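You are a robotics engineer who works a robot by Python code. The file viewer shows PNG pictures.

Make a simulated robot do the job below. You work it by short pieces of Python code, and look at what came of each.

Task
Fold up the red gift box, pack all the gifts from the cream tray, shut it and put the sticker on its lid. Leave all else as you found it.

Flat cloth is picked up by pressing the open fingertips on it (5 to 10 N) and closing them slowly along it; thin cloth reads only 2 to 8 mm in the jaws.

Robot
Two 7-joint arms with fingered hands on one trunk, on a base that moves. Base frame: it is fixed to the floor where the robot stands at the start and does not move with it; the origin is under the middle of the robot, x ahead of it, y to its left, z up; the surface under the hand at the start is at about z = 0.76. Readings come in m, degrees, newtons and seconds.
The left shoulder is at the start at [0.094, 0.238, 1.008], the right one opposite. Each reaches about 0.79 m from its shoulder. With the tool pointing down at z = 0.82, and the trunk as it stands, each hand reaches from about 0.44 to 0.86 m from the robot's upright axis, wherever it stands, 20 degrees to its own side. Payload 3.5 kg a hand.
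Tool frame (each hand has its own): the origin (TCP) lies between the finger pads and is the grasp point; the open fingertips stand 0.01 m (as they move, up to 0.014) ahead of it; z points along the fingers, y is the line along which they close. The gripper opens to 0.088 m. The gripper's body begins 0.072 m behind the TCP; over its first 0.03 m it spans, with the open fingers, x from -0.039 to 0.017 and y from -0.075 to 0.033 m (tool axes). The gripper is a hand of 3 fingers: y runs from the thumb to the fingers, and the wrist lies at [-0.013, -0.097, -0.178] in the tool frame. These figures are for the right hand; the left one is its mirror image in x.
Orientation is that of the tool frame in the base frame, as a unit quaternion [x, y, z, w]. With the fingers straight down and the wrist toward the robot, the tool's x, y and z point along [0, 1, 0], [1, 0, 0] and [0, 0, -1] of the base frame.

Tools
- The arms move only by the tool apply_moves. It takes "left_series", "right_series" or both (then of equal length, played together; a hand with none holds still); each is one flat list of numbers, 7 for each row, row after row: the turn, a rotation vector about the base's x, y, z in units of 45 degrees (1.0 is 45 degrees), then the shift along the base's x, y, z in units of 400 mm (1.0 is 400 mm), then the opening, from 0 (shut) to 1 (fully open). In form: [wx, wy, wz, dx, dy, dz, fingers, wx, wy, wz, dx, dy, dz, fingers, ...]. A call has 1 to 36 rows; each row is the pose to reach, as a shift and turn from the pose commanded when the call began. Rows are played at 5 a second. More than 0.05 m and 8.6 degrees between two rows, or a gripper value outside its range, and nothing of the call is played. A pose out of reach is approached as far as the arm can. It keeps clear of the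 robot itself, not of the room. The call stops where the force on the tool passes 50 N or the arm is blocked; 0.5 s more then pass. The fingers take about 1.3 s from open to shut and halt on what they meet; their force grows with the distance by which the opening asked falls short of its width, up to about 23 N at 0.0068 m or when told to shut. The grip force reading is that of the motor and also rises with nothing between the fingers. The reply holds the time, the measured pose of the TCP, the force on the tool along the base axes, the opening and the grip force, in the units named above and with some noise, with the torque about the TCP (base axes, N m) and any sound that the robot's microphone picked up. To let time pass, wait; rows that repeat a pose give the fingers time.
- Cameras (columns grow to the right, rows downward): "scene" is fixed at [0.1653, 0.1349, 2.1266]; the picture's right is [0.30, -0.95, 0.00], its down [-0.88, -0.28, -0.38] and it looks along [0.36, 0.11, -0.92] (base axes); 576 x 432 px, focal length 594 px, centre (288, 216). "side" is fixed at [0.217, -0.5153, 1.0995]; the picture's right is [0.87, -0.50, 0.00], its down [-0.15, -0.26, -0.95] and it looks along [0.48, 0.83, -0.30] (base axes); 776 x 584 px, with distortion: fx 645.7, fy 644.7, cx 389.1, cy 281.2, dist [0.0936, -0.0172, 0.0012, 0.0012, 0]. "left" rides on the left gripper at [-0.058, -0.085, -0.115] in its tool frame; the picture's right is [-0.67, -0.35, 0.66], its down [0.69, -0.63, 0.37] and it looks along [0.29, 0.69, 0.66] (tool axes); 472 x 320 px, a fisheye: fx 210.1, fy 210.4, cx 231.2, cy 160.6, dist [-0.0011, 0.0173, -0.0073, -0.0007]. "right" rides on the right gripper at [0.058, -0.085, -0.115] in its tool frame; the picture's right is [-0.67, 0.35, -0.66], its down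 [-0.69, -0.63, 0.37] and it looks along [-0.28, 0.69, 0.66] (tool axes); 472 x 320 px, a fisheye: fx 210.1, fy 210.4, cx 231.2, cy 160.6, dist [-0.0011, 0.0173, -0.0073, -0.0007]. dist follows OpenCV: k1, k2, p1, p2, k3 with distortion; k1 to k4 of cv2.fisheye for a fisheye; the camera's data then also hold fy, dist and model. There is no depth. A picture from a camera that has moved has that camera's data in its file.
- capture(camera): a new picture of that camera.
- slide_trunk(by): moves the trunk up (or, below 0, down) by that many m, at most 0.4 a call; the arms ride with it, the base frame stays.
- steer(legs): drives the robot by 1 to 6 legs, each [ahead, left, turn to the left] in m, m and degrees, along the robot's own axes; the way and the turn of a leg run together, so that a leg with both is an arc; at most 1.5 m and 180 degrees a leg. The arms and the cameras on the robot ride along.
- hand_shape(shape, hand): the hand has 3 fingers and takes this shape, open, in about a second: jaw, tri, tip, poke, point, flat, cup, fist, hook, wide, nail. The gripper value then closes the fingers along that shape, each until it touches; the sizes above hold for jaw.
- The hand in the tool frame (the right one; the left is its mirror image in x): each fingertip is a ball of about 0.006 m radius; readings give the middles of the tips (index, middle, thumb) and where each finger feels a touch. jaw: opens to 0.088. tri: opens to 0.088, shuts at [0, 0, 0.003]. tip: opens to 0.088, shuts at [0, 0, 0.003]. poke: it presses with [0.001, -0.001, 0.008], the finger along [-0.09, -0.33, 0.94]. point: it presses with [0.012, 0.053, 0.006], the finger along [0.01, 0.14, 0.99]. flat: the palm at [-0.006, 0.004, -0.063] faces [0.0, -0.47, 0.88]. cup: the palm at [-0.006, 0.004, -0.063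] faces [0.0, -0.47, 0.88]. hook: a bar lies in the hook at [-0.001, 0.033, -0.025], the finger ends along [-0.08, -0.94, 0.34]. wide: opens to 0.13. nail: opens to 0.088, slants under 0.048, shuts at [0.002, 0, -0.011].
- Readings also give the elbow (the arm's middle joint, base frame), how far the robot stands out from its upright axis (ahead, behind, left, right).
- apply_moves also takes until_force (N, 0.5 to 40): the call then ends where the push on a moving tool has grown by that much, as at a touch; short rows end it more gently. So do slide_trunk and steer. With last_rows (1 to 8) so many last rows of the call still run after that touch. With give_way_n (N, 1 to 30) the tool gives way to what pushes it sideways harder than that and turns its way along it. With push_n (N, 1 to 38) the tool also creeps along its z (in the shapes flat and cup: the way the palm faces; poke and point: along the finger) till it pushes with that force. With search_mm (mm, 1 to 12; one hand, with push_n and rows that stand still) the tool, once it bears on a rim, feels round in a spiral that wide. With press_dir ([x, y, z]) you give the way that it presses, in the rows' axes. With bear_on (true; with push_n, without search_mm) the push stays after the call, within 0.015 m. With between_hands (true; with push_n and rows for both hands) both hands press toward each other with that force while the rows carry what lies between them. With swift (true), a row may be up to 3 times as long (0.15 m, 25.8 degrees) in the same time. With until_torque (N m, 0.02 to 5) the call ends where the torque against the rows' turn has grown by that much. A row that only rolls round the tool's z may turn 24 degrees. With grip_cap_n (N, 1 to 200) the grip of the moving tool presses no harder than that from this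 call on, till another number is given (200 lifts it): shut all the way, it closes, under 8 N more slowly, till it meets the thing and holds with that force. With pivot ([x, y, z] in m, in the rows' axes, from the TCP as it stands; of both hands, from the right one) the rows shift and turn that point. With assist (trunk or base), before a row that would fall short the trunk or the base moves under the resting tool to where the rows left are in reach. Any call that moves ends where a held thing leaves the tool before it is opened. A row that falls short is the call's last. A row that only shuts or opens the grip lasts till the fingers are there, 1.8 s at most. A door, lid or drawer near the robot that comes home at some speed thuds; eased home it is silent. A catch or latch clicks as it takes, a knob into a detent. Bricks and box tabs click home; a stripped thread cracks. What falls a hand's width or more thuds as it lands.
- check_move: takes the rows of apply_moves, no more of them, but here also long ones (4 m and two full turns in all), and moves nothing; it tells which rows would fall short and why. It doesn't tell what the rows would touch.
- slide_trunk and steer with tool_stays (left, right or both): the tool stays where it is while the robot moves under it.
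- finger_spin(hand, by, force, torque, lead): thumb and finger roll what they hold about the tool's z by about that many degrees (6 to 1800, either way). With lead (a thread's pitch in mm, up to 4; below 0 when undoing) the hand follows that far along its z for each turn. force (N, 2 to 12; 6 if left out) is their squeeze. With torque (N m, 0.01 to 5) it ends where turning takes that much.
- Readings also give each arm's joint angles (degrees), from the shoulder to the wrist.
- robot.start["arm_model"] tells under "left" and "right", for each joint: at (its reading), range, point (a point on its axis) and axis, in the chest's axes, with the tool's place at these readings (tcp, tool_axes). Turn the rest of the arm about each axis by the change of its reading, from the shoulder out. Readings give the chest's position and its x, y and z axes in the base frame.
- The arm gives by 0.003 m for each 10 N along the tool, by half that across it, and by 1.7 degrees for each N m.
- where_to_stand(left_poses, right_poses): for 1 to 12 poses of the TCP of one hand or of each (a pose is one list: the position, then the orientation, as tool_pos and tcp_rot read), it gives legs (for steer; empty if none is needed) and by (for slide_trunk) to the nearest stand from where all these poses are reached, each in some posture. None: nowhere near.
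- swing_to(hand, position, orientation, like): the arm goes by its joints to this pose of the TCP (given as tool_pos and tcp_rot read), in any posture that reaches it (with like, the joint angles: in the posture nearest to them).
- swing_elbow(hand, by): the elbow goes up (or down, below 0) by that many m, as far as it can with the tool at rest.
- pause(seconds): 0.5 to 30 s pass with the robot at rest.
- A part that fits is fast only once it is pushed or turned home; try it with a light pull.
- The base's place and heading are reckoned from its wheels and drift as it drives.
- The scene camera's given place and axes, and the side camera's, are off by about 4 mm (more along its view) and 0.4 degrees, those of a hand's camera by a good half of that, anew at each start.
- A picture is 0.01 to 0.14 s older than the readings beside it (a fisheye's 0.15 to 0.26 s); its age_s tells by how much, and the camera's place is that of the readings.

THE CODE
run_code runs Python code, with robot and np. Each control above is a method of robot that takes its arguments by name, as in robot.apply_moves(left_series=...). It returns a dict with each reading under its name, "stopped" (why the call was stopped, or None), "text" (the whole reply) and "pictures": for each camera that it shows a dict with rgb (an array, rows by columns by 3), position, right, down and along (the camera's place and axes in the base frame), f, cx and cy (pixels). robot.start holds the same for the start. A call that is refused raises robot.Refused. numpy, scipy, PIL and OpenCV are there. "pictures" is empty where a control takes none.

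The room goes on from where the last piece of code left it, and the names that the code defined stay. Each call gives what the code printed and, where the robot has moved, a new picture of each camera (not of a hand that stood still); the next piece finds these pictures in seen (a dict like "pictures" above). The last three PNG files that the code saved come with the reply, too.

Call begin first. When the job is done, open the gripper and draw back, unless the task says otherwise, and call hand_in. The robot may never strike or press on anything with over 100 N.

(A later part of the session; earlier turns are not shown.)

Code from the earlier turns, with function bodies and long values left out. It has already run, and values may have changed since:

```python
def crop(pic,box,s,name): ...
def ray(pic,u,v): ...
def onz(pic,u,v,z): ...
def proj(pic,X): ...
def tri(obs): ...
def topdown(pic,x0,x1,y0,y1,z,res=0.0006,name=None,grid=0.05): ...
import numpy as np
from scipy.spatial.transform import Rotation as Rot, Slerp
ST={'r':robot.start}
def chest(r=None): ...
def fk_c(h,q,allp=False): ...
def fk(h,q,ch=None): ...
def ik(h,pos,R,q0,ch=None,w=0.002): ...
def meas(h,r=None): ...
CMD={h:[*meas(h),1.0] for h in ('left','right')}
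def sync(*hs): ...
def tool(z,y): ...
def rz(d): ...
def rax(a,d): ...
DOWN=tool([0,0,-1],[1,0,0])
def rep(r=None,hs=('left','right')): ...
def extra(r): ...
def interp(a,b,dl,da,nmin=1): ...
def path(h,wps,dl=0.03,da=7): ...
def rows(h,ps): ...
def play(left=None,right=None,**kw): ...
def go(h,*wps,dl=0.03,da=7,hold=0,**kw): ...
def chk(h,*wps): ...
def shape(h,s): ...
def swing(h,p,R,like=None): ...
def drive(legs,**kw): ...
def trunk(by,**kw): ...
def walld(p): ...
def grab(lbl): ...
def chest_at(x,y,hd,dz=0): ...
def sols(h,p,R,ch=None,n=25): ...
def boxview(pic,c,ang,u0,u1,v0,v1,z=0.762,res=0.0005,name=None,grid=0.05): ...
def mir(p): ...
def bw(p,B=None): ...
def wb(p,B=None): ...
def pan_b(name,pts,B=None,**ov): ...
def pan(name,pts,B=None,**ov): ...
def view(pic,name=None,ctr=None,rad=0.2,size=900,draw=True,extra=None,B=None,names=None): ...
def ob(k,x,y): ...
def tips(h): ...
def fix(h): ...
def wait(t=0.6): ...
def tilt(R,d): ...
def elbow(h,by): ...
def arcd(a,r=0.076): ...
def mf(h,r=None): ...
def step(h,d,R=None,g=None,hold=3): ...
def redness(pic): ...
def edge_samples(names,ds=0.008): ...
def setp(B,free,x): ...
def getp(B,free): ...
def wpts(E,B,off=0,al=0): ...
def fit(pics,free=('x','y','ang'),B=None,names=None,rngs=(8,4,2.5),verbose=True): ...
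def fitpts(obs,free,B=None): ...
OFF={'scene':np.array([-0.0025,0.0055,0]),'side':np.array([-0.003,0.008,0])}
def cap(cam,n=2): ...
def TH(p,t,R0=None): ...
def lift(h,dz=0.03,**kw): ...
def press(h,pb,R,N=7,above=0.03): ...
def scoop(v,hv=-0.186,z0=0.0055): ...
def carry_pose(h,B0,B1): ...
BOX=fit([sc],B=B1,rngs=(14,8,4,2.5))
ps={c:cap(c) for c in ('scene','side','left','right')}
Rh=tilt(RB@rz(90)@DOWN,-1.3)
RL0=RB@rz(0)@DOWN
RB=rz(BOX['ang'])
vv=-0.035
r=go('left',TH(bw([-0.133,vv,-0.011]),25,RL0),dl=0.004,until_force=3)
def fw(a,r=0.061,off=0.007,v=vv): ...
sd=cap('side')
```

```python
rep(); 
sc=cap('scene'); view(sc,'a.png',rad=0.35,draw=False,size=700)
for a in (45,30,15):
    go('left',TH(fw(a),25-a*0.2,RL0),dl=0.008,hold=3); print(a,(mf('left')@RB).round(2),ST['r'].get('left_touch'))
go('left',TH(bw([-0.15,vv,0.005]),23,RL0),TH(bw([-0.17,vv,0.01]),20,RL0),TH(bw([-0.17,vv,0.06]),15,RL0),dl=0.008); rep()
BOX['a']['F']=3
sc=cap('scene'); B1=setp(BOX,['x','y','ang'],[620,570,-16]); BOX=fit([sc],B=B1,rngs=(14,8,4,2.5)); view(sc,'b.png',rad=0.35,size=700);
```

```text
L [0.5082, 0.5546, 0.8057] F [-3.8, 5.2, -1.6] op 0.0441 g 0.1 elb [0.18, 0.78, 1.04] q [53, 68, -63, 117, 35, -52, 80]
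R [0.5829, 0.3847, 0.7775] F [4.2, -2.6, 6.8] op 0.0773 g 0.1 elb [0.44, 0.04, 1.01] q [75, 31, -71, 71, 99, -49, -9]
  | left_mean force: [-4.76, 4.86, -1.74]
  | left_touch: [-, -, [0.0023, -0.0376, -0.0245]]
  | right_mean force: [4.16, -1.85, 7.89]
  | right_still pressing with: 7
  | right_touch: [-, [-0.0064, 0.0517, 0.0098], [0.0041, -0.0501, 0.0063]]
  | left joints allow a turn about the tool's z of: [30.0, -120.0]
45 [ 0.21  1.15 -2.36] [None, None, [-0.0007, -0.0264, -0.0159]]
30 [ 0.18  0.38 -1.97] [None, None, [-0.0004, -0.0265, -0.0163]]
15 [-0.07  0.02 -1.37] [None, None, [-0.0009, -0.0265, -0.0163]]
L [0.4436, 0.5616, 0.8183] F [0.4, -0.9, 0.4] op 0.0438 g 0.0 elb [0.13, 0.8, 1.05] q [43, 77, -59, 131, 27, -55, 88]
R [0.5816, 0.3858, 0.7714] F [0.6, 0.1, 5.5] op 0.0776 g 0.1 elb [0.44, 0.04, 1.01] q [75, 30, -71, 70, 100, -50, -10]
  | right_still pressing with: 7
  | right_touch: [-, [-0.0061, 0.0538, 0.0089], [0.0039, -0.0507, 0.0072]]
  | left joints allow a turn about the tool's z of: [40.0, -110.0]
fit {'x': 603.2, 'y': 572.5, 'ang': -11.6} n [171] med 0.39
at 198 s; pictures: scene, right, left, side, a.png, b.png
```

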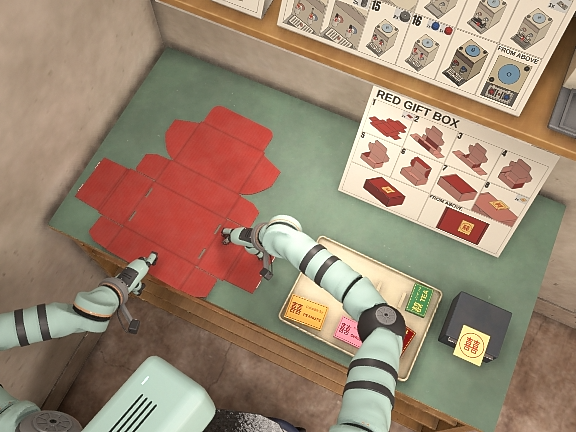

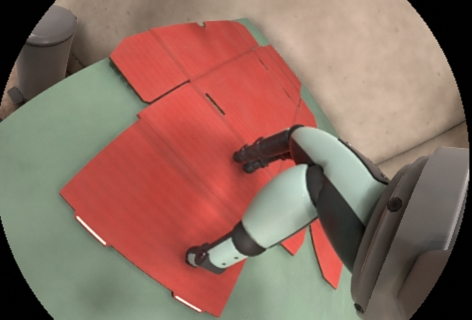

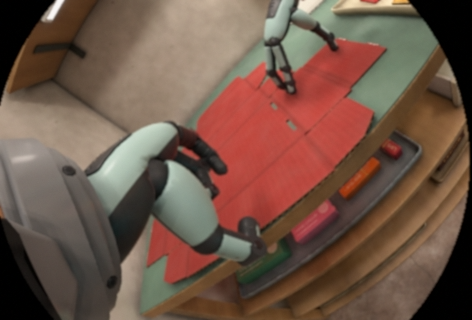

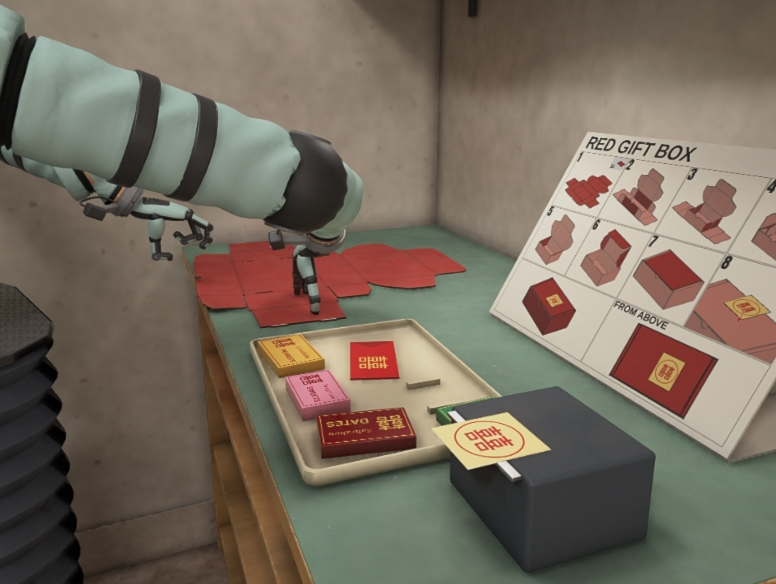

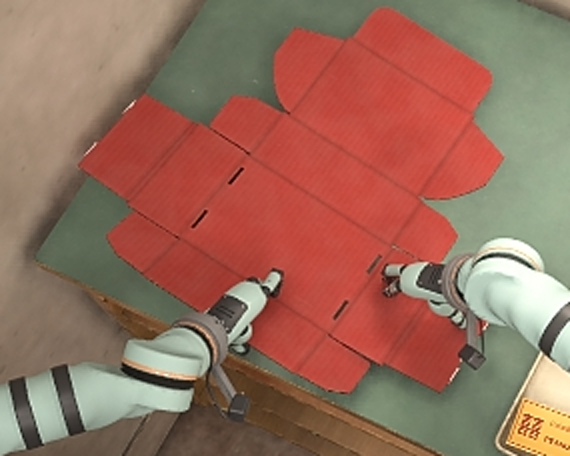

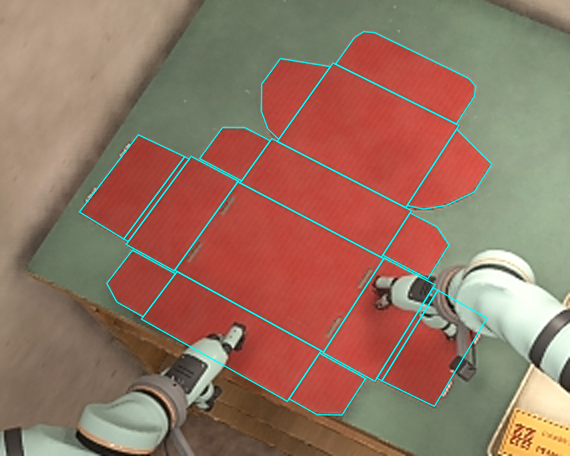

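```python
RB=rz(BOX['ang'])
go('left',TH(bw([-0.19,0.06,0.10]),10,RL0))
lift('right'); shape('right','jaw')
Rh=tilt(RB@rz(80)@DOWN,-1.3)
press('right',[0.02,-0.04,0],Rh,10); rep(hs=['right'])
B1=setp(BOX,['x','y','ang'],[572,557,-6.5])
sync('right'); r=go('right',carry_pose('right',BOX,B1),dl=0.004,push_n=10); rep(hs=['right'])
sc=cap('scene'); BOX=fit([sc],B=setp(BOX,['x','y','ang'],[585,563,-8.5]),rngs=(14,8,4,2.5)); view(sc,'b.png',rad=0.35,size=700);
print(wb(tips('right')).round(4))
```

```text
!! right off by 0.0174 m 2.0 deg
!! right off by 0.0147 m 1.4 deg
!! right off by 0.0211 m 1.4 deg
right press [0.2 0.6 0.5] [[0.0217, -0.0063, 0.0175], [0.0359, -0.0077, 0.0159], [0.0121, -0.1057, 0.0173]] None
R [0.6111, 0.514, 0.7802] F [0.2, 0.6, 0.5] op 0.0825 g 0.0 elb [0.38, 0.23, 1.04] q [88, -6, -64, 13, 106, -49, -22]
  | right_still pressing with: 10
  | right hand out of reach, approached as far as the arm can: row 1 (row 1: the arm is stretched; short by 0.0 m and 0.0 degrees)
  | right joints allow a turn about the tool's z of: [0.0, 0.0]
R [0.5858, 0.4987, 0.7702] F [3.3, 1.3, 10.4] op 0.0873 g 0.1 elb [0.41, 0.17, 1.02] q [82, 7, -71, 41, 98, -47, -8]
  | right_touch: [-, [-0.009, 0.0553, 0.0086], [-0.0012, -0.0502, 0.0051]]
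  | right joints allow a turn about the tool's z of: [10.0, -10.0]
fit {'x': 602.2, 'y': 571.9, 'ang': -11.7} n [160] med 0.37
[[-0.0036 -0.0256  0.0082]
 [ 0.0106 -0.0234  0.0077]
 [-0.0038 -0.1254  0.0067]]
at 209 s; pictures: scene, right, left, side, b.png
```

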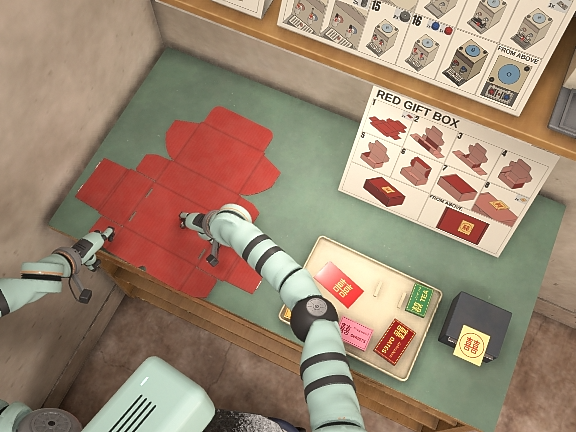

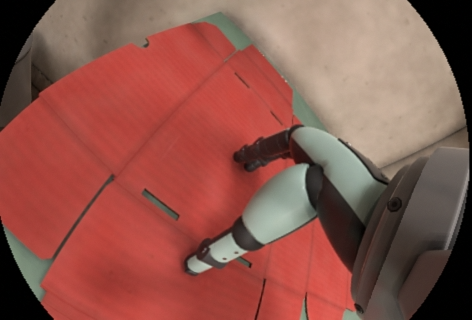

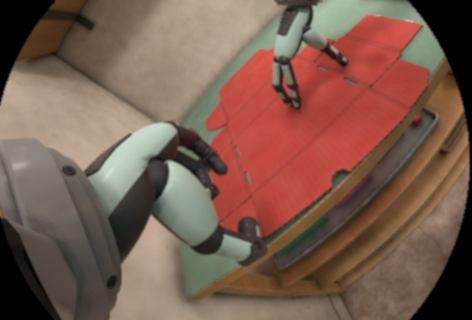

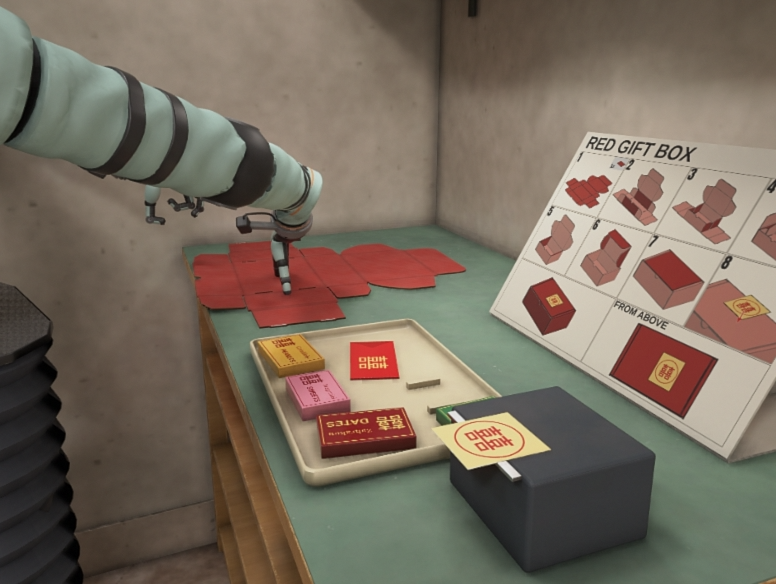

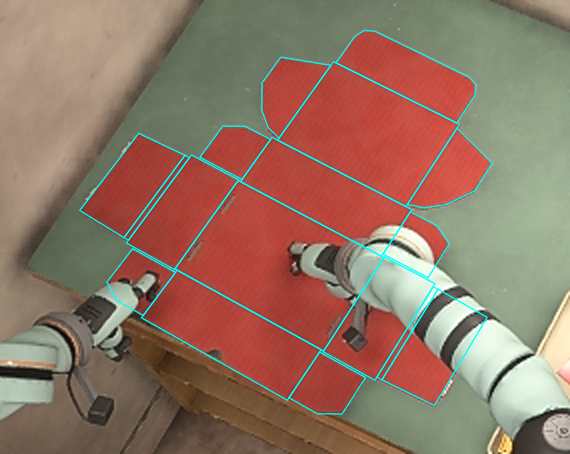

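```python
lift('right',0.03); go('right',(CMD['right'][0]+[-0.02,-0.2,0.08],))
go('left',(CMD['left'][0]+[0.08,-0.10,0.05],))
drive([[0.015,0.005,0],[0,0,14]]); trunk(-0.04)
def recal(free=('x','y','ang')):
    global BOX,RB
    ps={c:cap(c) for c in ('scene','side','left','right')}; bs={}
    for c in ps: print(c,end=' '); bs[c]=fit([ps[c]],free,rngs=(10,6,4,2.5))
    return ps,bs
ps,bs=recal(); rep()
```

```text
[0.0397, 0.2693, 24.3] [0.61, 0.248, 0.548, 0.46] None
[0.08, 0.2896, 1.0708] [-0.153, 0.302] None
scene fit {'x': 602.0, 'y': 571.6, 'ang': -11.7} n [166] med 0.38
side fit {'x': 602.7, 'y': 574.8, 'ang': -12.0} n [172] med 0.4
left fit {'x': 601.5, 'y': 569.7, 'ang': -10.7} n [123] med 1.58
right fit {'x': 597.9, 'y': 575.0, 'ang': -11.2} n [91] med 1.36
L [0.4648, 0.69, 0.8685] F [-0.4, -1.1, -0.6] op 0.0438 g 0.0 elb [0.08, 0.82, 1.03] q [60, 73, -46, 120, 66, -66, 67]
R [0.5534, 0.4334, 0.8393] F [0.0, 0.1, -0.8] op 0.0824 g 0.0 elb [0.53, 0.05, 1.02] q [77, 55, -62, 104, 97, -61, 16]
at 216 s; pictures: scene, right, left, side
```

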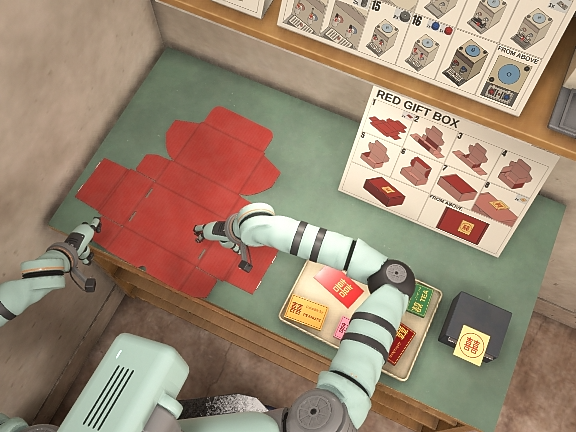

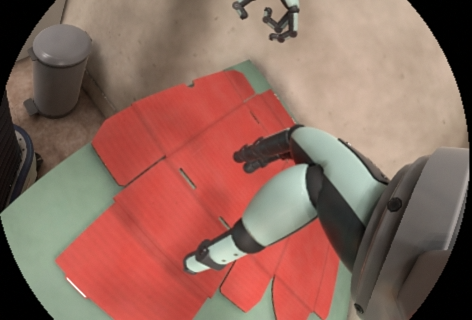

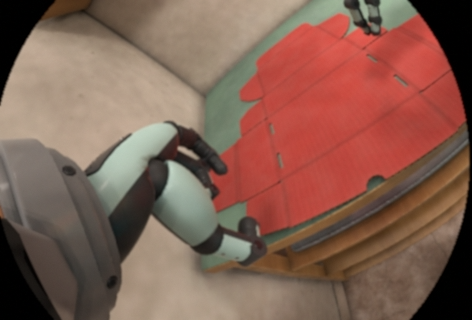

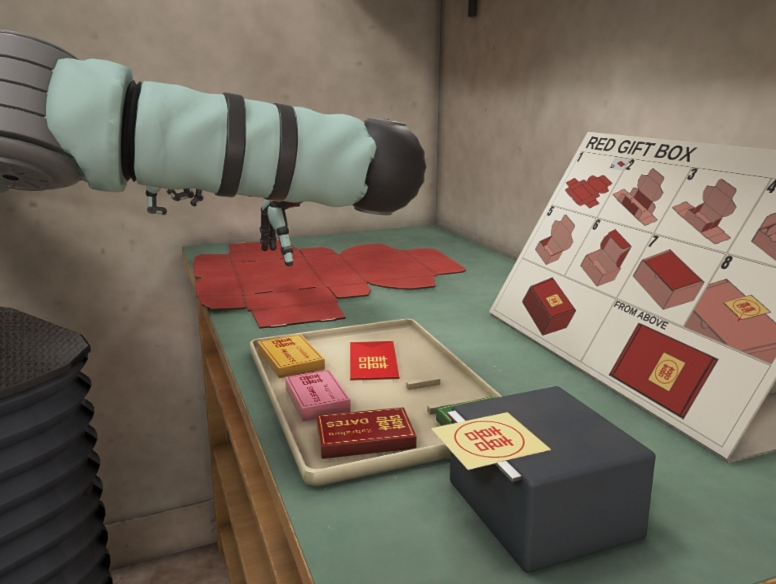

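```python
BOX=setp(BOX,['x','y','ang','F'],[601.5,571.5,-11.5,4]); RB=rz(BOX['ang'])
go('right',(bw([0.0,-0.17,0.12]),))
ix=np.array([0.0004,0.028,-0.0103]); Ri=tilt(rz(0)@DOWN,9)
def IX(p,R=Ri): return (np.array(p)-R@ix,R)
go('left',IX(bw([0.085,0.195,0.09]))); go('left',IX(bw([0.085,0.195,0.02]))); fix('left'); rep(hs=['left'])
r=go('left',IX(bw([0.085,0.195,0.002])),dl=0.002,until_force=1.5); wait(); print(mf('left'),wb(tips('left')).round(4),ST['r'].get('left_touch'))
r=go('left',(CMD['left'][0]+[-0.048,-0.004,0.0003],),dl=0.004); print(mf('left'),wb(tips('left')).round(4),ST['r'].get('left_touch'))
sc=cap('scene'); BOX=fit([sc],B=setp(BOX,['x','y','ang'],[588,565,-6]),rngs=(14,8,4,2.5)); view(sc,'b.png',rad=0.35,size=700);
```

```text
!! left off by 0.0300 m 2.5 deg
!! left off by 0.0565 m 2.9 deg
!! left off by 0.0562 m 2.6 deg
L [0.6633, 0.7347, 0.8208] F [0.3, -0.7, -0.4] op 0.0438 g 0.0 elb [0.32, 0.64, 1.05] q [95, 20, -50, 9, 95, -66, -2]
  | left hand out of reach, approached as far as the arm can: row 1 (row 1: the arm is stretched; short by 0.027 m and 1.0 degrees)
  | left joints allow a turn about the tool's z of: [0.0, 0.0]
!! left off by 0.0613 m 2.6 deg
[-0.2  -0.08 -0.15] [[ 0.0533  0.1804  0.0534]
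 [ 0.0243  0.1819  0.0849]
 [-0.0007  0.167   0.0616]] None
!! left off by 0.0632 m 2.6 deg
[ 0.  -0.3 -0.4] [[ 0.0058  0.1649  0.0548]
 [-0.0232  0.1664  0.0863]
 [-0.0482  0.1515  0.063 ]] None
fit {'x': 602.2, 'y': 571.3, 'ang': -11.6} n [157] med 0.37
at 227 s; pictures: scene, right, left, side, b.png
```

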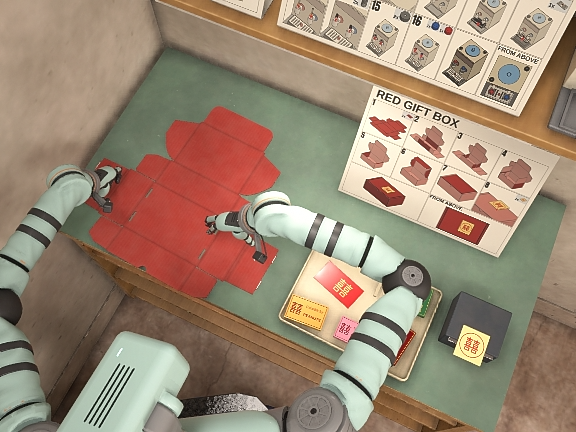

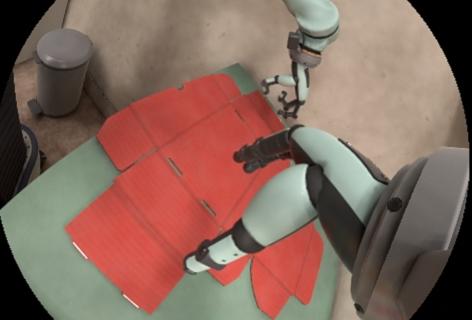

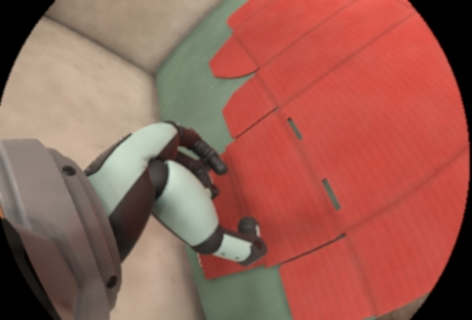

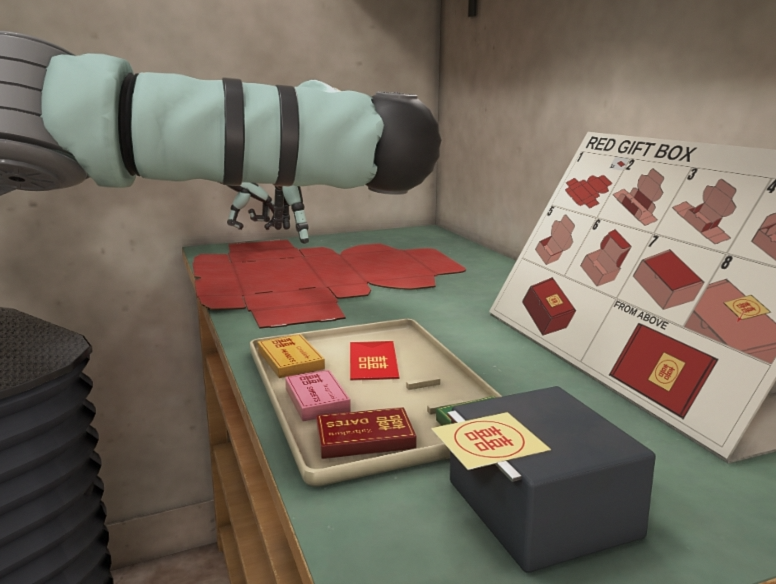

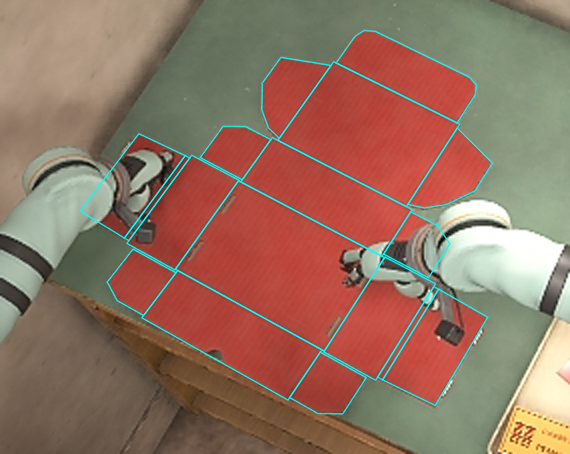

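```python
class Short(Exception): pass
def play(left=None,right=None,check=True,**kw):
    S={h:list(s) for h,s in (('left',left),('right',right)) if s}
    n=max(len(s) for s in S.values())
    for h in S: S[h]+=[S[h][-1]]*(n-len(S[h]))
    for i in range(0,n,36):
        A={h+'_series':rows(h,s[i:i+36]) for h,s in S.items()}
        if check:
            t=robot.check_move(**A)['text']
            if 'fall short' in t: raise Short(t[:400])
        r=robot.apply_moves(**A,**kw); ST['r']=r; bad=False
        for h,s in S.items():
            CMD[h]=list(s[min(i+36,n)-1])
            if r['stopped'] or kw.get('push_n') or kw.get('give_way_n'): sync(h)
            else:
                p,R=meas(h); e=np.linalg.norm(p-CMD[h][0]); ea=np.degrees(Rot.from_matrix(R@CMD[h][1].T).magnitude())
                if e>0.008 or ea>4: print('!! %s off by %.4f m %.1f deg'%(h,e,ea))
                if 'out of reach' in r['text'] and e>0.006: sync(h); bad=True
        d=walld(np.array(r['left_elbow']))
        if d<0.085: print('!! left elbow near wall',d)
        if bad: extra(r); raise Short('fell short')
        if r['stopped']: break
    return r
sync('left'); go('left',(CMD['left'][0]+[-0.03,-0.03,0.03],))
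shape('left','jaw'); wait(); print(ST['r']['left_fingertips'])
tj=np.array([0,-0.0503,0.0012]); Rj=tilt(rz(-5)@DOWN,-10)
def TJ(p,R=None): R=Rj if R is None else R; return (np.array(p)-R@tj,R)
go('left',TJ(bw([-0.04,0.1025,0.03]))); fix('left')
pl=cap('left'); b=fit([pl]); view(pl,'a.png',ctr=bw([-0.04,0.1,0]),rad=0.1,size=600,extra=[bw([-0.052,0.1025,0]),bw([-0.022,0.1025,0])])
go('left',TJ(bw([-0.04,0.1045,0.0085])),dl=0.01)
r=go('left',(None,),hold=7,push_n=3,press_dir=[0,0,-1]); print(mf('left'),wb(tips('left')).round(4),ST['r'].get('left_touch'))
r=go('left',(CMD['left'][0]+[-0.040,-0.010,0],),dl=0.004,push_n=3,press_dir=[0,0,-1]); print(mf('left'),wb(tips('left')).round(4),ST['r'].get('left_touch'))
sc=cap('scene'); BOX=fit([sc],B=setp(BOX,['x','y','ang'],[585,562,-8]),rngs=(14,8,4,2.5)); view(sc,'b.png',rad=0.35,size=700);
```

```text
[[-0.0052, 0.0492, 0.0026], [0.0094, 0.0498, 0.0029], [0.0, -0.0501, 0.0006]]
fit {'x': 611.4, 'y': 571.1, 'ang': -11.1} n [84] med 0.47
[-0.17  0.12  2.98] [[ 0.0559  0.109   0.0249]
 [ 0.0548  0.1236  0.0247]
 [-0.0402  0.1031  0.01  ]] [None, None, [-0.0031, -0.0536, 0.0056]]
[ 0.3 -0.6  1.8] [[ 0.0187  0.0913  0.0234]
 [ 0.0176  0.1059  0.0232]
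 [-0.0728  0.0844  0.0076]] [None, None, [-0.004, -0.0485, 0.0083]]
fit {'x': 600.3, 'y': 571.9, 'ang': -11.3} n [158] med 0.38
at 237 s; pictures: scene, left, side, a.png, b.png
```

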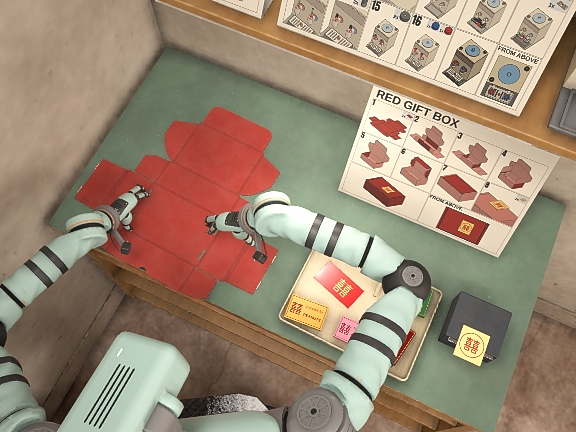

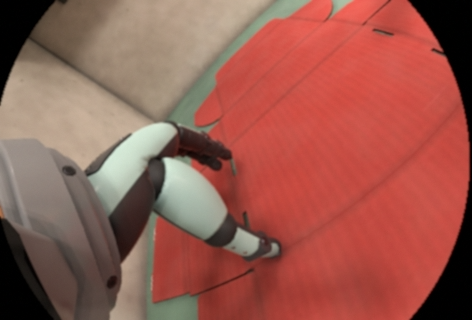

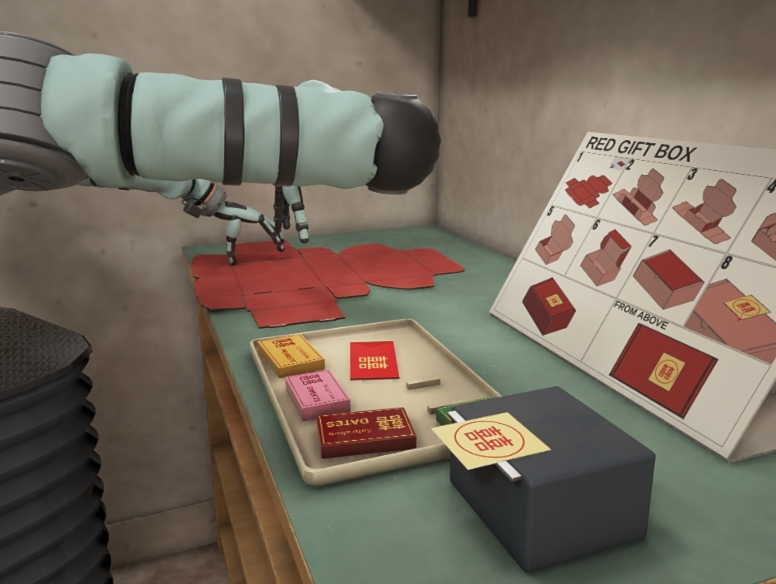

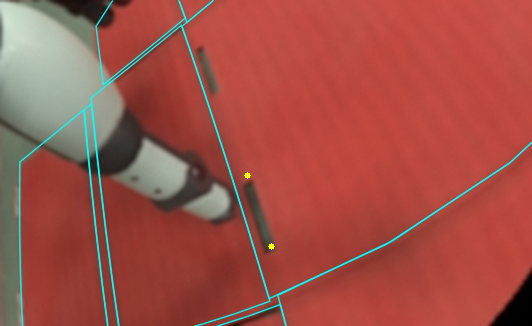

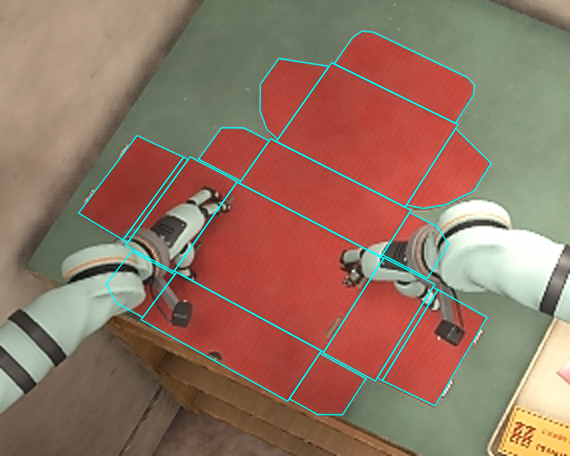

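```python
lift('left',0.06); shape('left','point'); wait(); ip=np.array(ST['r']['left_fingertips'][0]); print(ST['r']['left_fingertips'])
drive([[0,0,-9],[0.025,0,0]])
ps,bs=recal()
Rp=tilt(rz(8)@DOWN,-3)
def PT(p,R=None): R=Rp if R is None else R; return (np.array(p)-R@ip,R)
go('left',PT(bw([0.085,0.195,0.06]))); go('left',PT(bw([0.085,0.195,0.02]))); fix('left'); rep(hs=['left'])
r=go('left',PT(bw([0.085,0.195,0.002])),dl=0.002,until_force=1.5); wait(); print(mf('left'),wb(tips('left')).round(4),ST['r'].get('left_touch'))
r=go('left',(CMD['left'][0]+[-0.050,-0.004,0.0003],),dl=0.004); print(mf('left'),wb(tips('left')).round(4),ST['r'].get('left_touch'))
sc=cap('scene'); BOX=fit([sc],B=setp(BOX,['x','y','ang'],[588,565,-6]),rngs=(14,8,4,2.5)); view(sc,'b.png',rad=0.35,size=700);
```

```text
[[-0.0108, 0.0538, -0.0005], [0.0081, -0.0053, -0.0481], [-0.0153, 0.0253, -0.0227]]
[0.0681, 0.2801, 15.2] [0.715, 0.248, 0.473, 0.494] None
scene fit {'x': 600.1, 'y': 572.0, 'ang': -11.3} n [164] med 0.38
side fit {'x': 600.7, 'y': 575.6, 'ang': -11.7} n [177] med 0.4
left fit {'x': 601.1, 'y': 568.4, 'ang': -11.3} n [84] med 0.77
right fit {'x': 598.9, 'y': 575.3, 'ang': -11.1} n [118] med 1.36
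L [0.6659, 0.7477, 0.7783] F [-0.5, -0.1, -1.0] op 0.0 g 0.1 elb [0.27, 0.77, 1.0] q [71, 57, -59, 70, 75, -52, 42]
  | left joints allow a turn about the tool's z of: [50.0, -90.0]
[ 0.2  -0.09  0.62] [[0.0841 0.1929 0.0039]
 [0.0198 0.19   0.0484]
 [0.0576 0.1787 0.0245]] [[-0.0109, 0.0528, 0.0038], None, None]
[ 0.2 -0.2  1.3] [[ 0.0355  0.1767  0.0035]
 [-0.0272  0.1758  0.049 ]
 [ 0.0106  0.1642  0.0252]] [[-0.0111, 0.05, 0.0047], None, None]
fit {'x': 584.1, 'y': 559.1, 'ang': -5.8} n [150] med 0.37
at 254 s; pictures: scene, right, left, side, b.png
```

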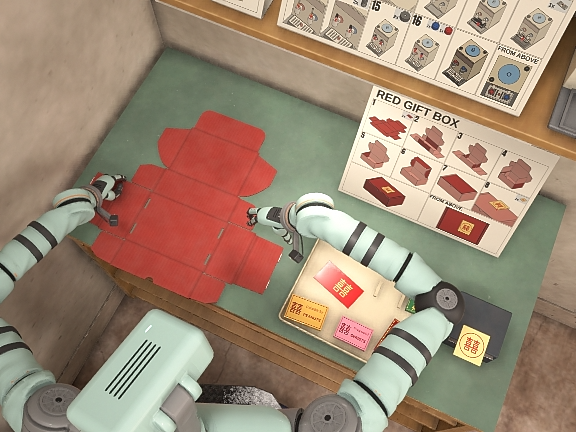

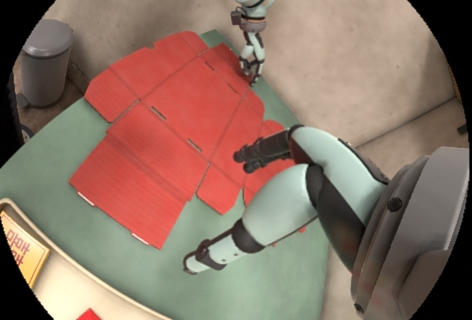

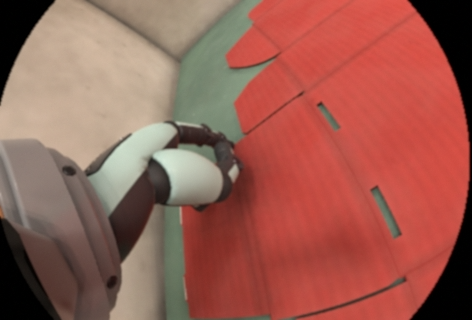

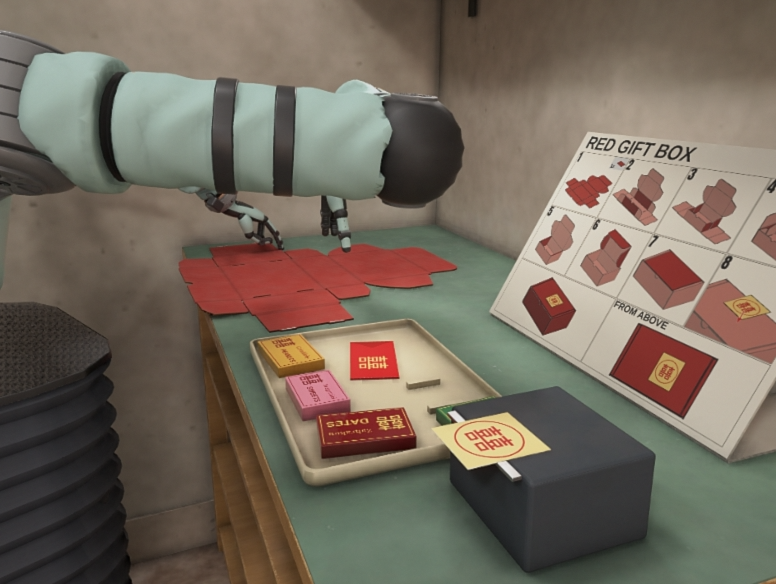

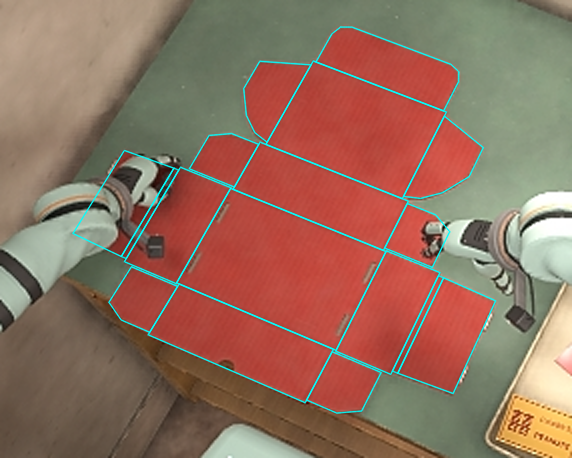

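```python
RB=rz(BOX['ang']); RL0=RB@rz(5)@DOWN; vv=0.05
step('left',[0.004,0,0.05],hold=0); go('left',(bw([-0.10,0.12,0.12]),RL0))
shape('left','nail'); go('left',(None,None,0.5),hold=2)
go('left',TH(bw([-0.165,vv,0.06]),15,RL0)); 
print(chk('left',TH(bw([-0.165,vv,-0.011]),22,RL0)))
shape('right','jaw'); Rh=tilt(RB@rz(85)@DOWN,-1.3)
press('right',[0.015,-0.052,0],Rh,14); rep()
```

```text
every row is in reach
left fingertips at the last pose, as now bent (base frame): [[0.477, 0.623, 0.773], [0.437, 0.631, 0.788], [0.425, 0.623, 0.753]]
right press [-0.53 -2.58 12.85] [[0.0133, -0.005, 0.0091], [0.0275, -0.004, 0.0086], [0.0102, -0.1036, 0.0074]] [None, [-0.0084, 0.0529, 0.0089], [0.0031, -0.0551, 0.0059]]
L [0.4527, 0.6234, 0.8217] F [-0.1, -0.9, -0.1] op 0.0427 g 0.1 elb [0.12, 0.83, 1.05] q [46, 86, -54, 139, 35, -60, 92]
R [0.5929, 0.5035, 0.7711] F [-1.3, -4.2, 13.9] op 0.0793 g 0.0 elb [0.51, 0.13, 0.98] q [81, 25, -67, 75, 85, -56, 15]
  | left_mean force: [-0.01, 0.04, -0.09]
  | right_mean force: [-0.53, -2.58, 12.85]
  | right_still pressing with: 14
  | right_touch: [-, [-0.0084, 0.0529, 0.0089], [0.0031, -0.0551, 0.0059]]
  | right joints allow a turn about the tool's z of: [130.0, -50.0]
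at 267 s; pictures: scene, right, left, side
```

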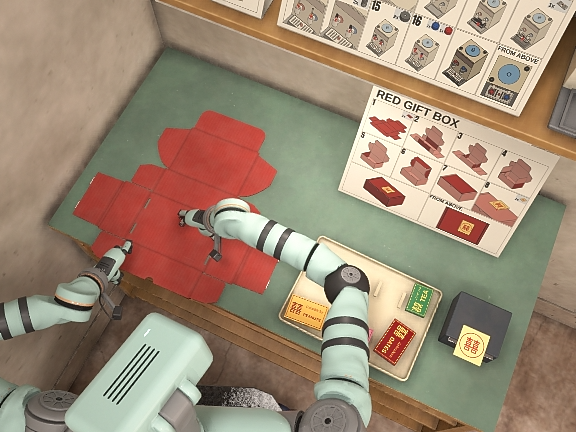

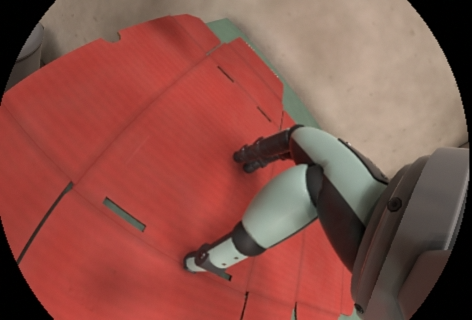

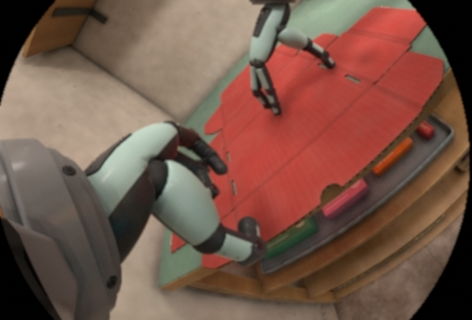

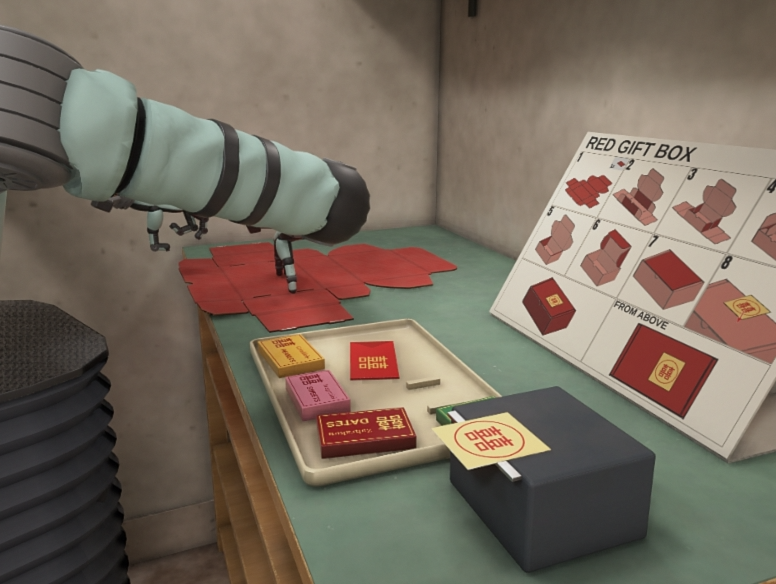

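```python
fix('left')
go('left',TH(bw([-0.160,vv,-0.008]),22,RL0),dl=0.015); 
r=go('left',TH(bw([-0.1345,vv,-0.008]),22,RL0),dl=0.004,until_force=3); print(r['stopped'],wb(tips('left')).round(4),r.get('left_touch'))
def fw(a,r=0.062,off=0.007):
    a=np.radians(a); return bw([-0.0695-r*np.cos(a)-off*np.sin(a),vv,r*np.sin(a)-off*np.cos(a)])
for a in (8,16,25,35,45,55,65,75):
    go('left',TH(fw(a,0.064-a*0.00006),22-a*0.15,RL0),dl=0.008,hold=4); F=mf('left')@RB
    ar=np.radians(a); print(a,F.round(2),'tang %.2f rad %.2f'%(-F[0]*np.sin(ar)-F[2]*np.cos(ar),-F[0]*np.cos(ar)+F[2]*np.sin(ar)),ST['r'].get('left_touch'),np.round(ST['r']['left_elbow'],2),meas('right')[0])
    if np.linalg.norm(F)>6: break
BOX['a']['F']=a
sd=cap('side'); view(sd,'a.png',ctr=bw([-0.05,0,0.03]),rad=0.2);
```

```text
None [[-0.0798  0.055   0.0124]
 [-0.119   0.0579  0.0281]
 [-0.1315  0.0492 -0.0073]] [None, None, [0.0022, -0.0358, -0.027]]
8 [-1.37 -0.43 -1.62] tang 1.80 rad 1.13 [None, None, [0.0021, -0.038, -0.0231]] [0.13 0.82 0.98] [0.5935 0.5045 0.7704]
16 [-1.    0.76 -3.09] tang 3.25 rad 0.11 [None, None, [0.0003, -0.0258, -0.016]] [0.13 0.82 0.98] [0.5935 0.5046 0.7704]
25 [-2.06  1.4  -3.33] tang 3.89 rad 0.46 [None, None, [0.0008, -0.0263, -0.015]] [0.14 0.83 1.  ] [0.5944 0.5051 0.7706]
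35 [-4.27  2.24 -3.49] tang 5.31 rad 1.49 [None, None, [-0.0013, -0.0253, -0.0151]] [0.15 0.83 1.  ] [0.5945 0.5054 0.7711]
45 [-4.02  1.04 -2.8 ] tang 4.82 rad 0.86 [None, None, [0.0002, -0.026, -0.0138]] [0.16 0.83 1.01] [0.5948 0.5051 0.7709]
55 [-3.91  1.55 -2.5 ] tang 4.63 rad 0.19 [None, None, [0.0, -0.0239, -0.0123]] [0.17 0.82 1.02] [0.5948 0.5052 0.7708]
65 [-3.11  1.41 -2.96] tang 4.07 rad -1.37 [None, None, [-0.0012, -0.0236, -0.0134]] [0.18 0.82 1.02] [0.5933 0.505  0.7723]
75 [-3.42  1.01 -2.77] tang 4.02 rad -1.79 [None, None, [-0.0002, -0.0239, -0.012]] [0.19 0.82 1.02] [0.5932 0.5049 0.7722]
at 285 s; pictures: scene, left, side, a.png
```

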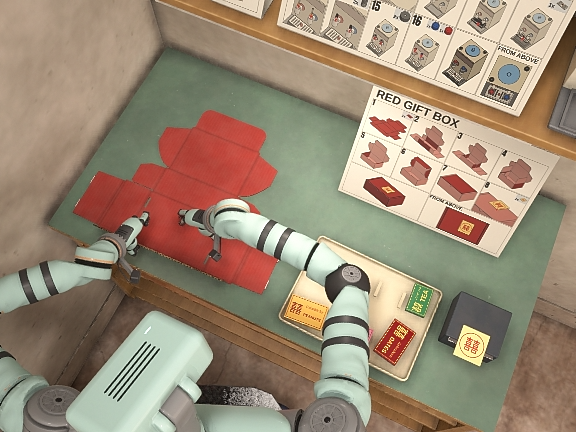

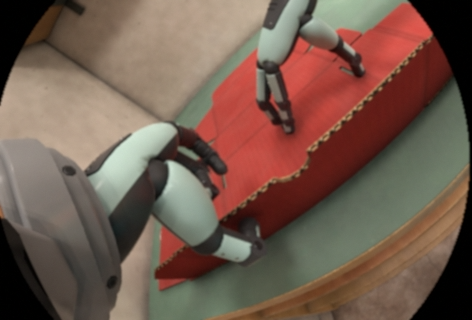

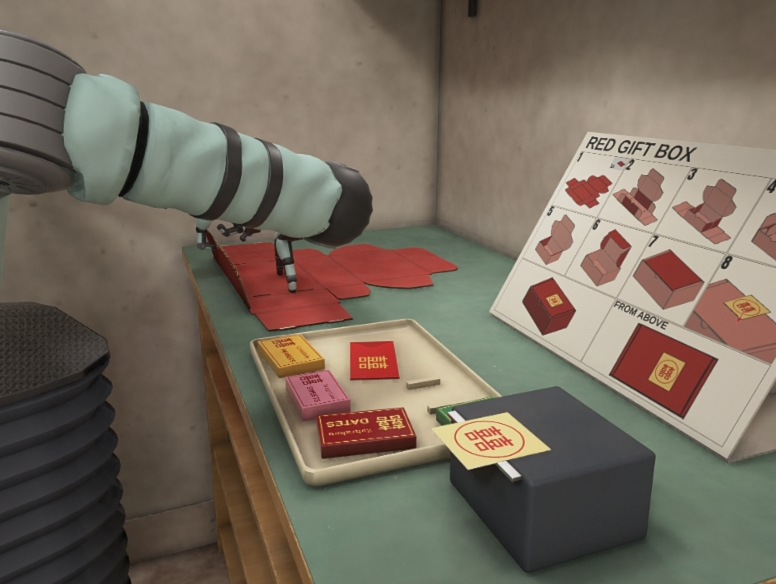

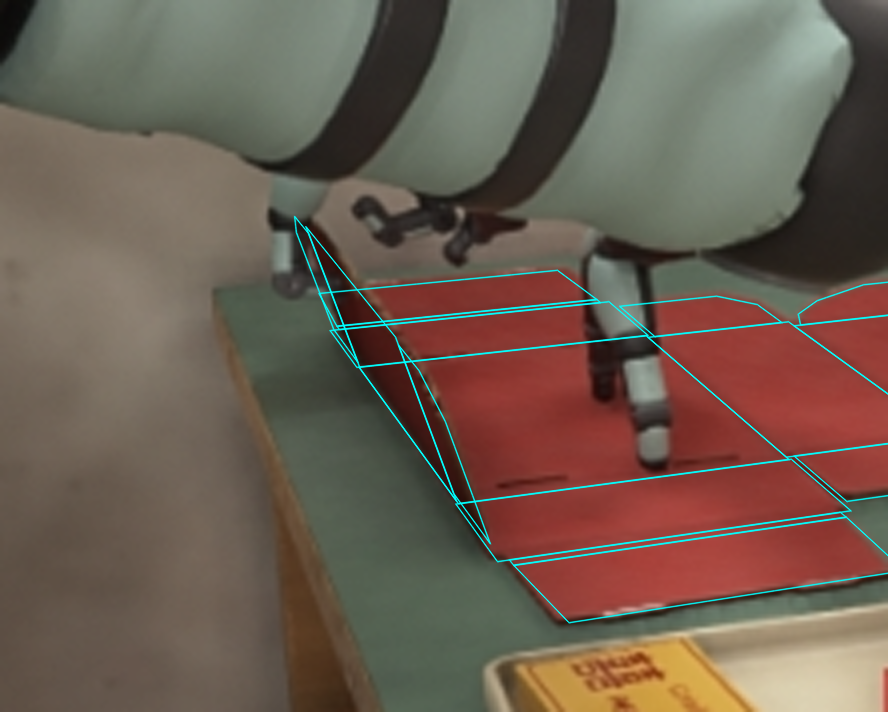

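```python
def tang(F,a):
    ar=np.radians(a); return 'tang %.2f rad %.2f'%(-F[0]*np.sin(ar)-F[2]*np.cos(ar),-F[0]*np.cos(ar)+F[2]*np.sin(ar))
for a in (85,95,105,113,120):
    go('left',TH(fw(a,0.060),11-(a-75)*0.1,RL0),dl=0.008,hold=4); F=mf('left')@RB
    print(a,F.round(2),tang(F,a),ST['r'].get('left_touch'),meas('right')[0])
    if np.linalg.norm(F)>7: break
sd=cap('side'); sc=cap('scene'); pr_=cap('right'); BOX['a']['F']=a
BOX=fit([sd,sc,pr_],('x','y','ang','F')); view(sd,'a.png',ctr=bw([-0.05,0,0.03]),rad=0.17,size=700)
for a in (113,105,95,85,75,65):
    go('left',TH(fw(a,0.060),11-(a-75)*0.1,RL0),dl=0.008,hold=4); F=mf('left')@RB
    print(a,F.round(2),tang(F,a),ST['r'].get('left_touch'))
sd=cap('side'); sc=cap('scene'); pr_=cap('right'); BOX['a']['F']=85
BOX=fit([sd,sc,pr_],('x','y','ang','F'),rngs=(14,8,4,2.5)); view(sd,'b.png',ctr=bw([-0.05,0,0.03]),rad=0.17,size=700);
```

```text
85 [-3.16 -0.18 -2.  ] tang 3.32 rad -1.72 [None, None, [0.0001, -0.024, -0.011]] [0.593  0.5047 0.7721]
95 [-3.04 -0.22 -0.81] tang 2.96 rad -1.07 [None, None, [-0.0001, -0.0238, -0.0091]] [0.5943 0.5056 0.7706]
105 [-3.23  1.   -0.09] tang 3.09 rad -0.92 [None, None, [0.0017, -0.0249, -0.0047]] [0.5943 0.5055 0.7707]
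113 [-3.52  0.06  0.47] tang 3.43 rad -0.94 [None, None, [0.0021, -0.0255, -0.0035]] [0.5943 0.5053 0.7708]
120 [-3.11  0.11  0.99] tang 3.19 rad -0.70 [None, None, [0.0029, -0.0255, -0.0036]] [0.5944 0.5054 0.7707]
fit {'x': 584.5, 'y': 560.9, 'ang': -6.5, 'F': 125.1} n [238, 203, 105] med 0.61
113 [-1.93 -0.58  1.51] tang 2.37 rad 0.64 [None, None, [0.002, -0.025, -0.0037]]
105 [-1.09 -0.12  0.81] tang 1.27 rad 0.50 [None, None, [0.0021, -0.025, -0.0056]]
95 [-0.34 -0.14 -0.09] tang 0.33 rad -0.12 [None, None, [-0.001, -0.0232, -0.0102]]
85 [ 0.04  0.1  -0.21] tang -0.02 rad -0.21 None
75 [-0.1  -0.31  0.37] tang -0.00 rad 0.38 None
65 [ 0.15 -0.03  0.59] tang -0.39 rad 0.47 [None, [0.0083, -0.0039, -0.0287], None]
fit {'x': 584.9, 'y': 561.7, 'ang': -6.7, 'F': 82.9} n [255, 230, 36] med 0.39
at 304 s; pictures: scene, left, side, a.png, b.png
```

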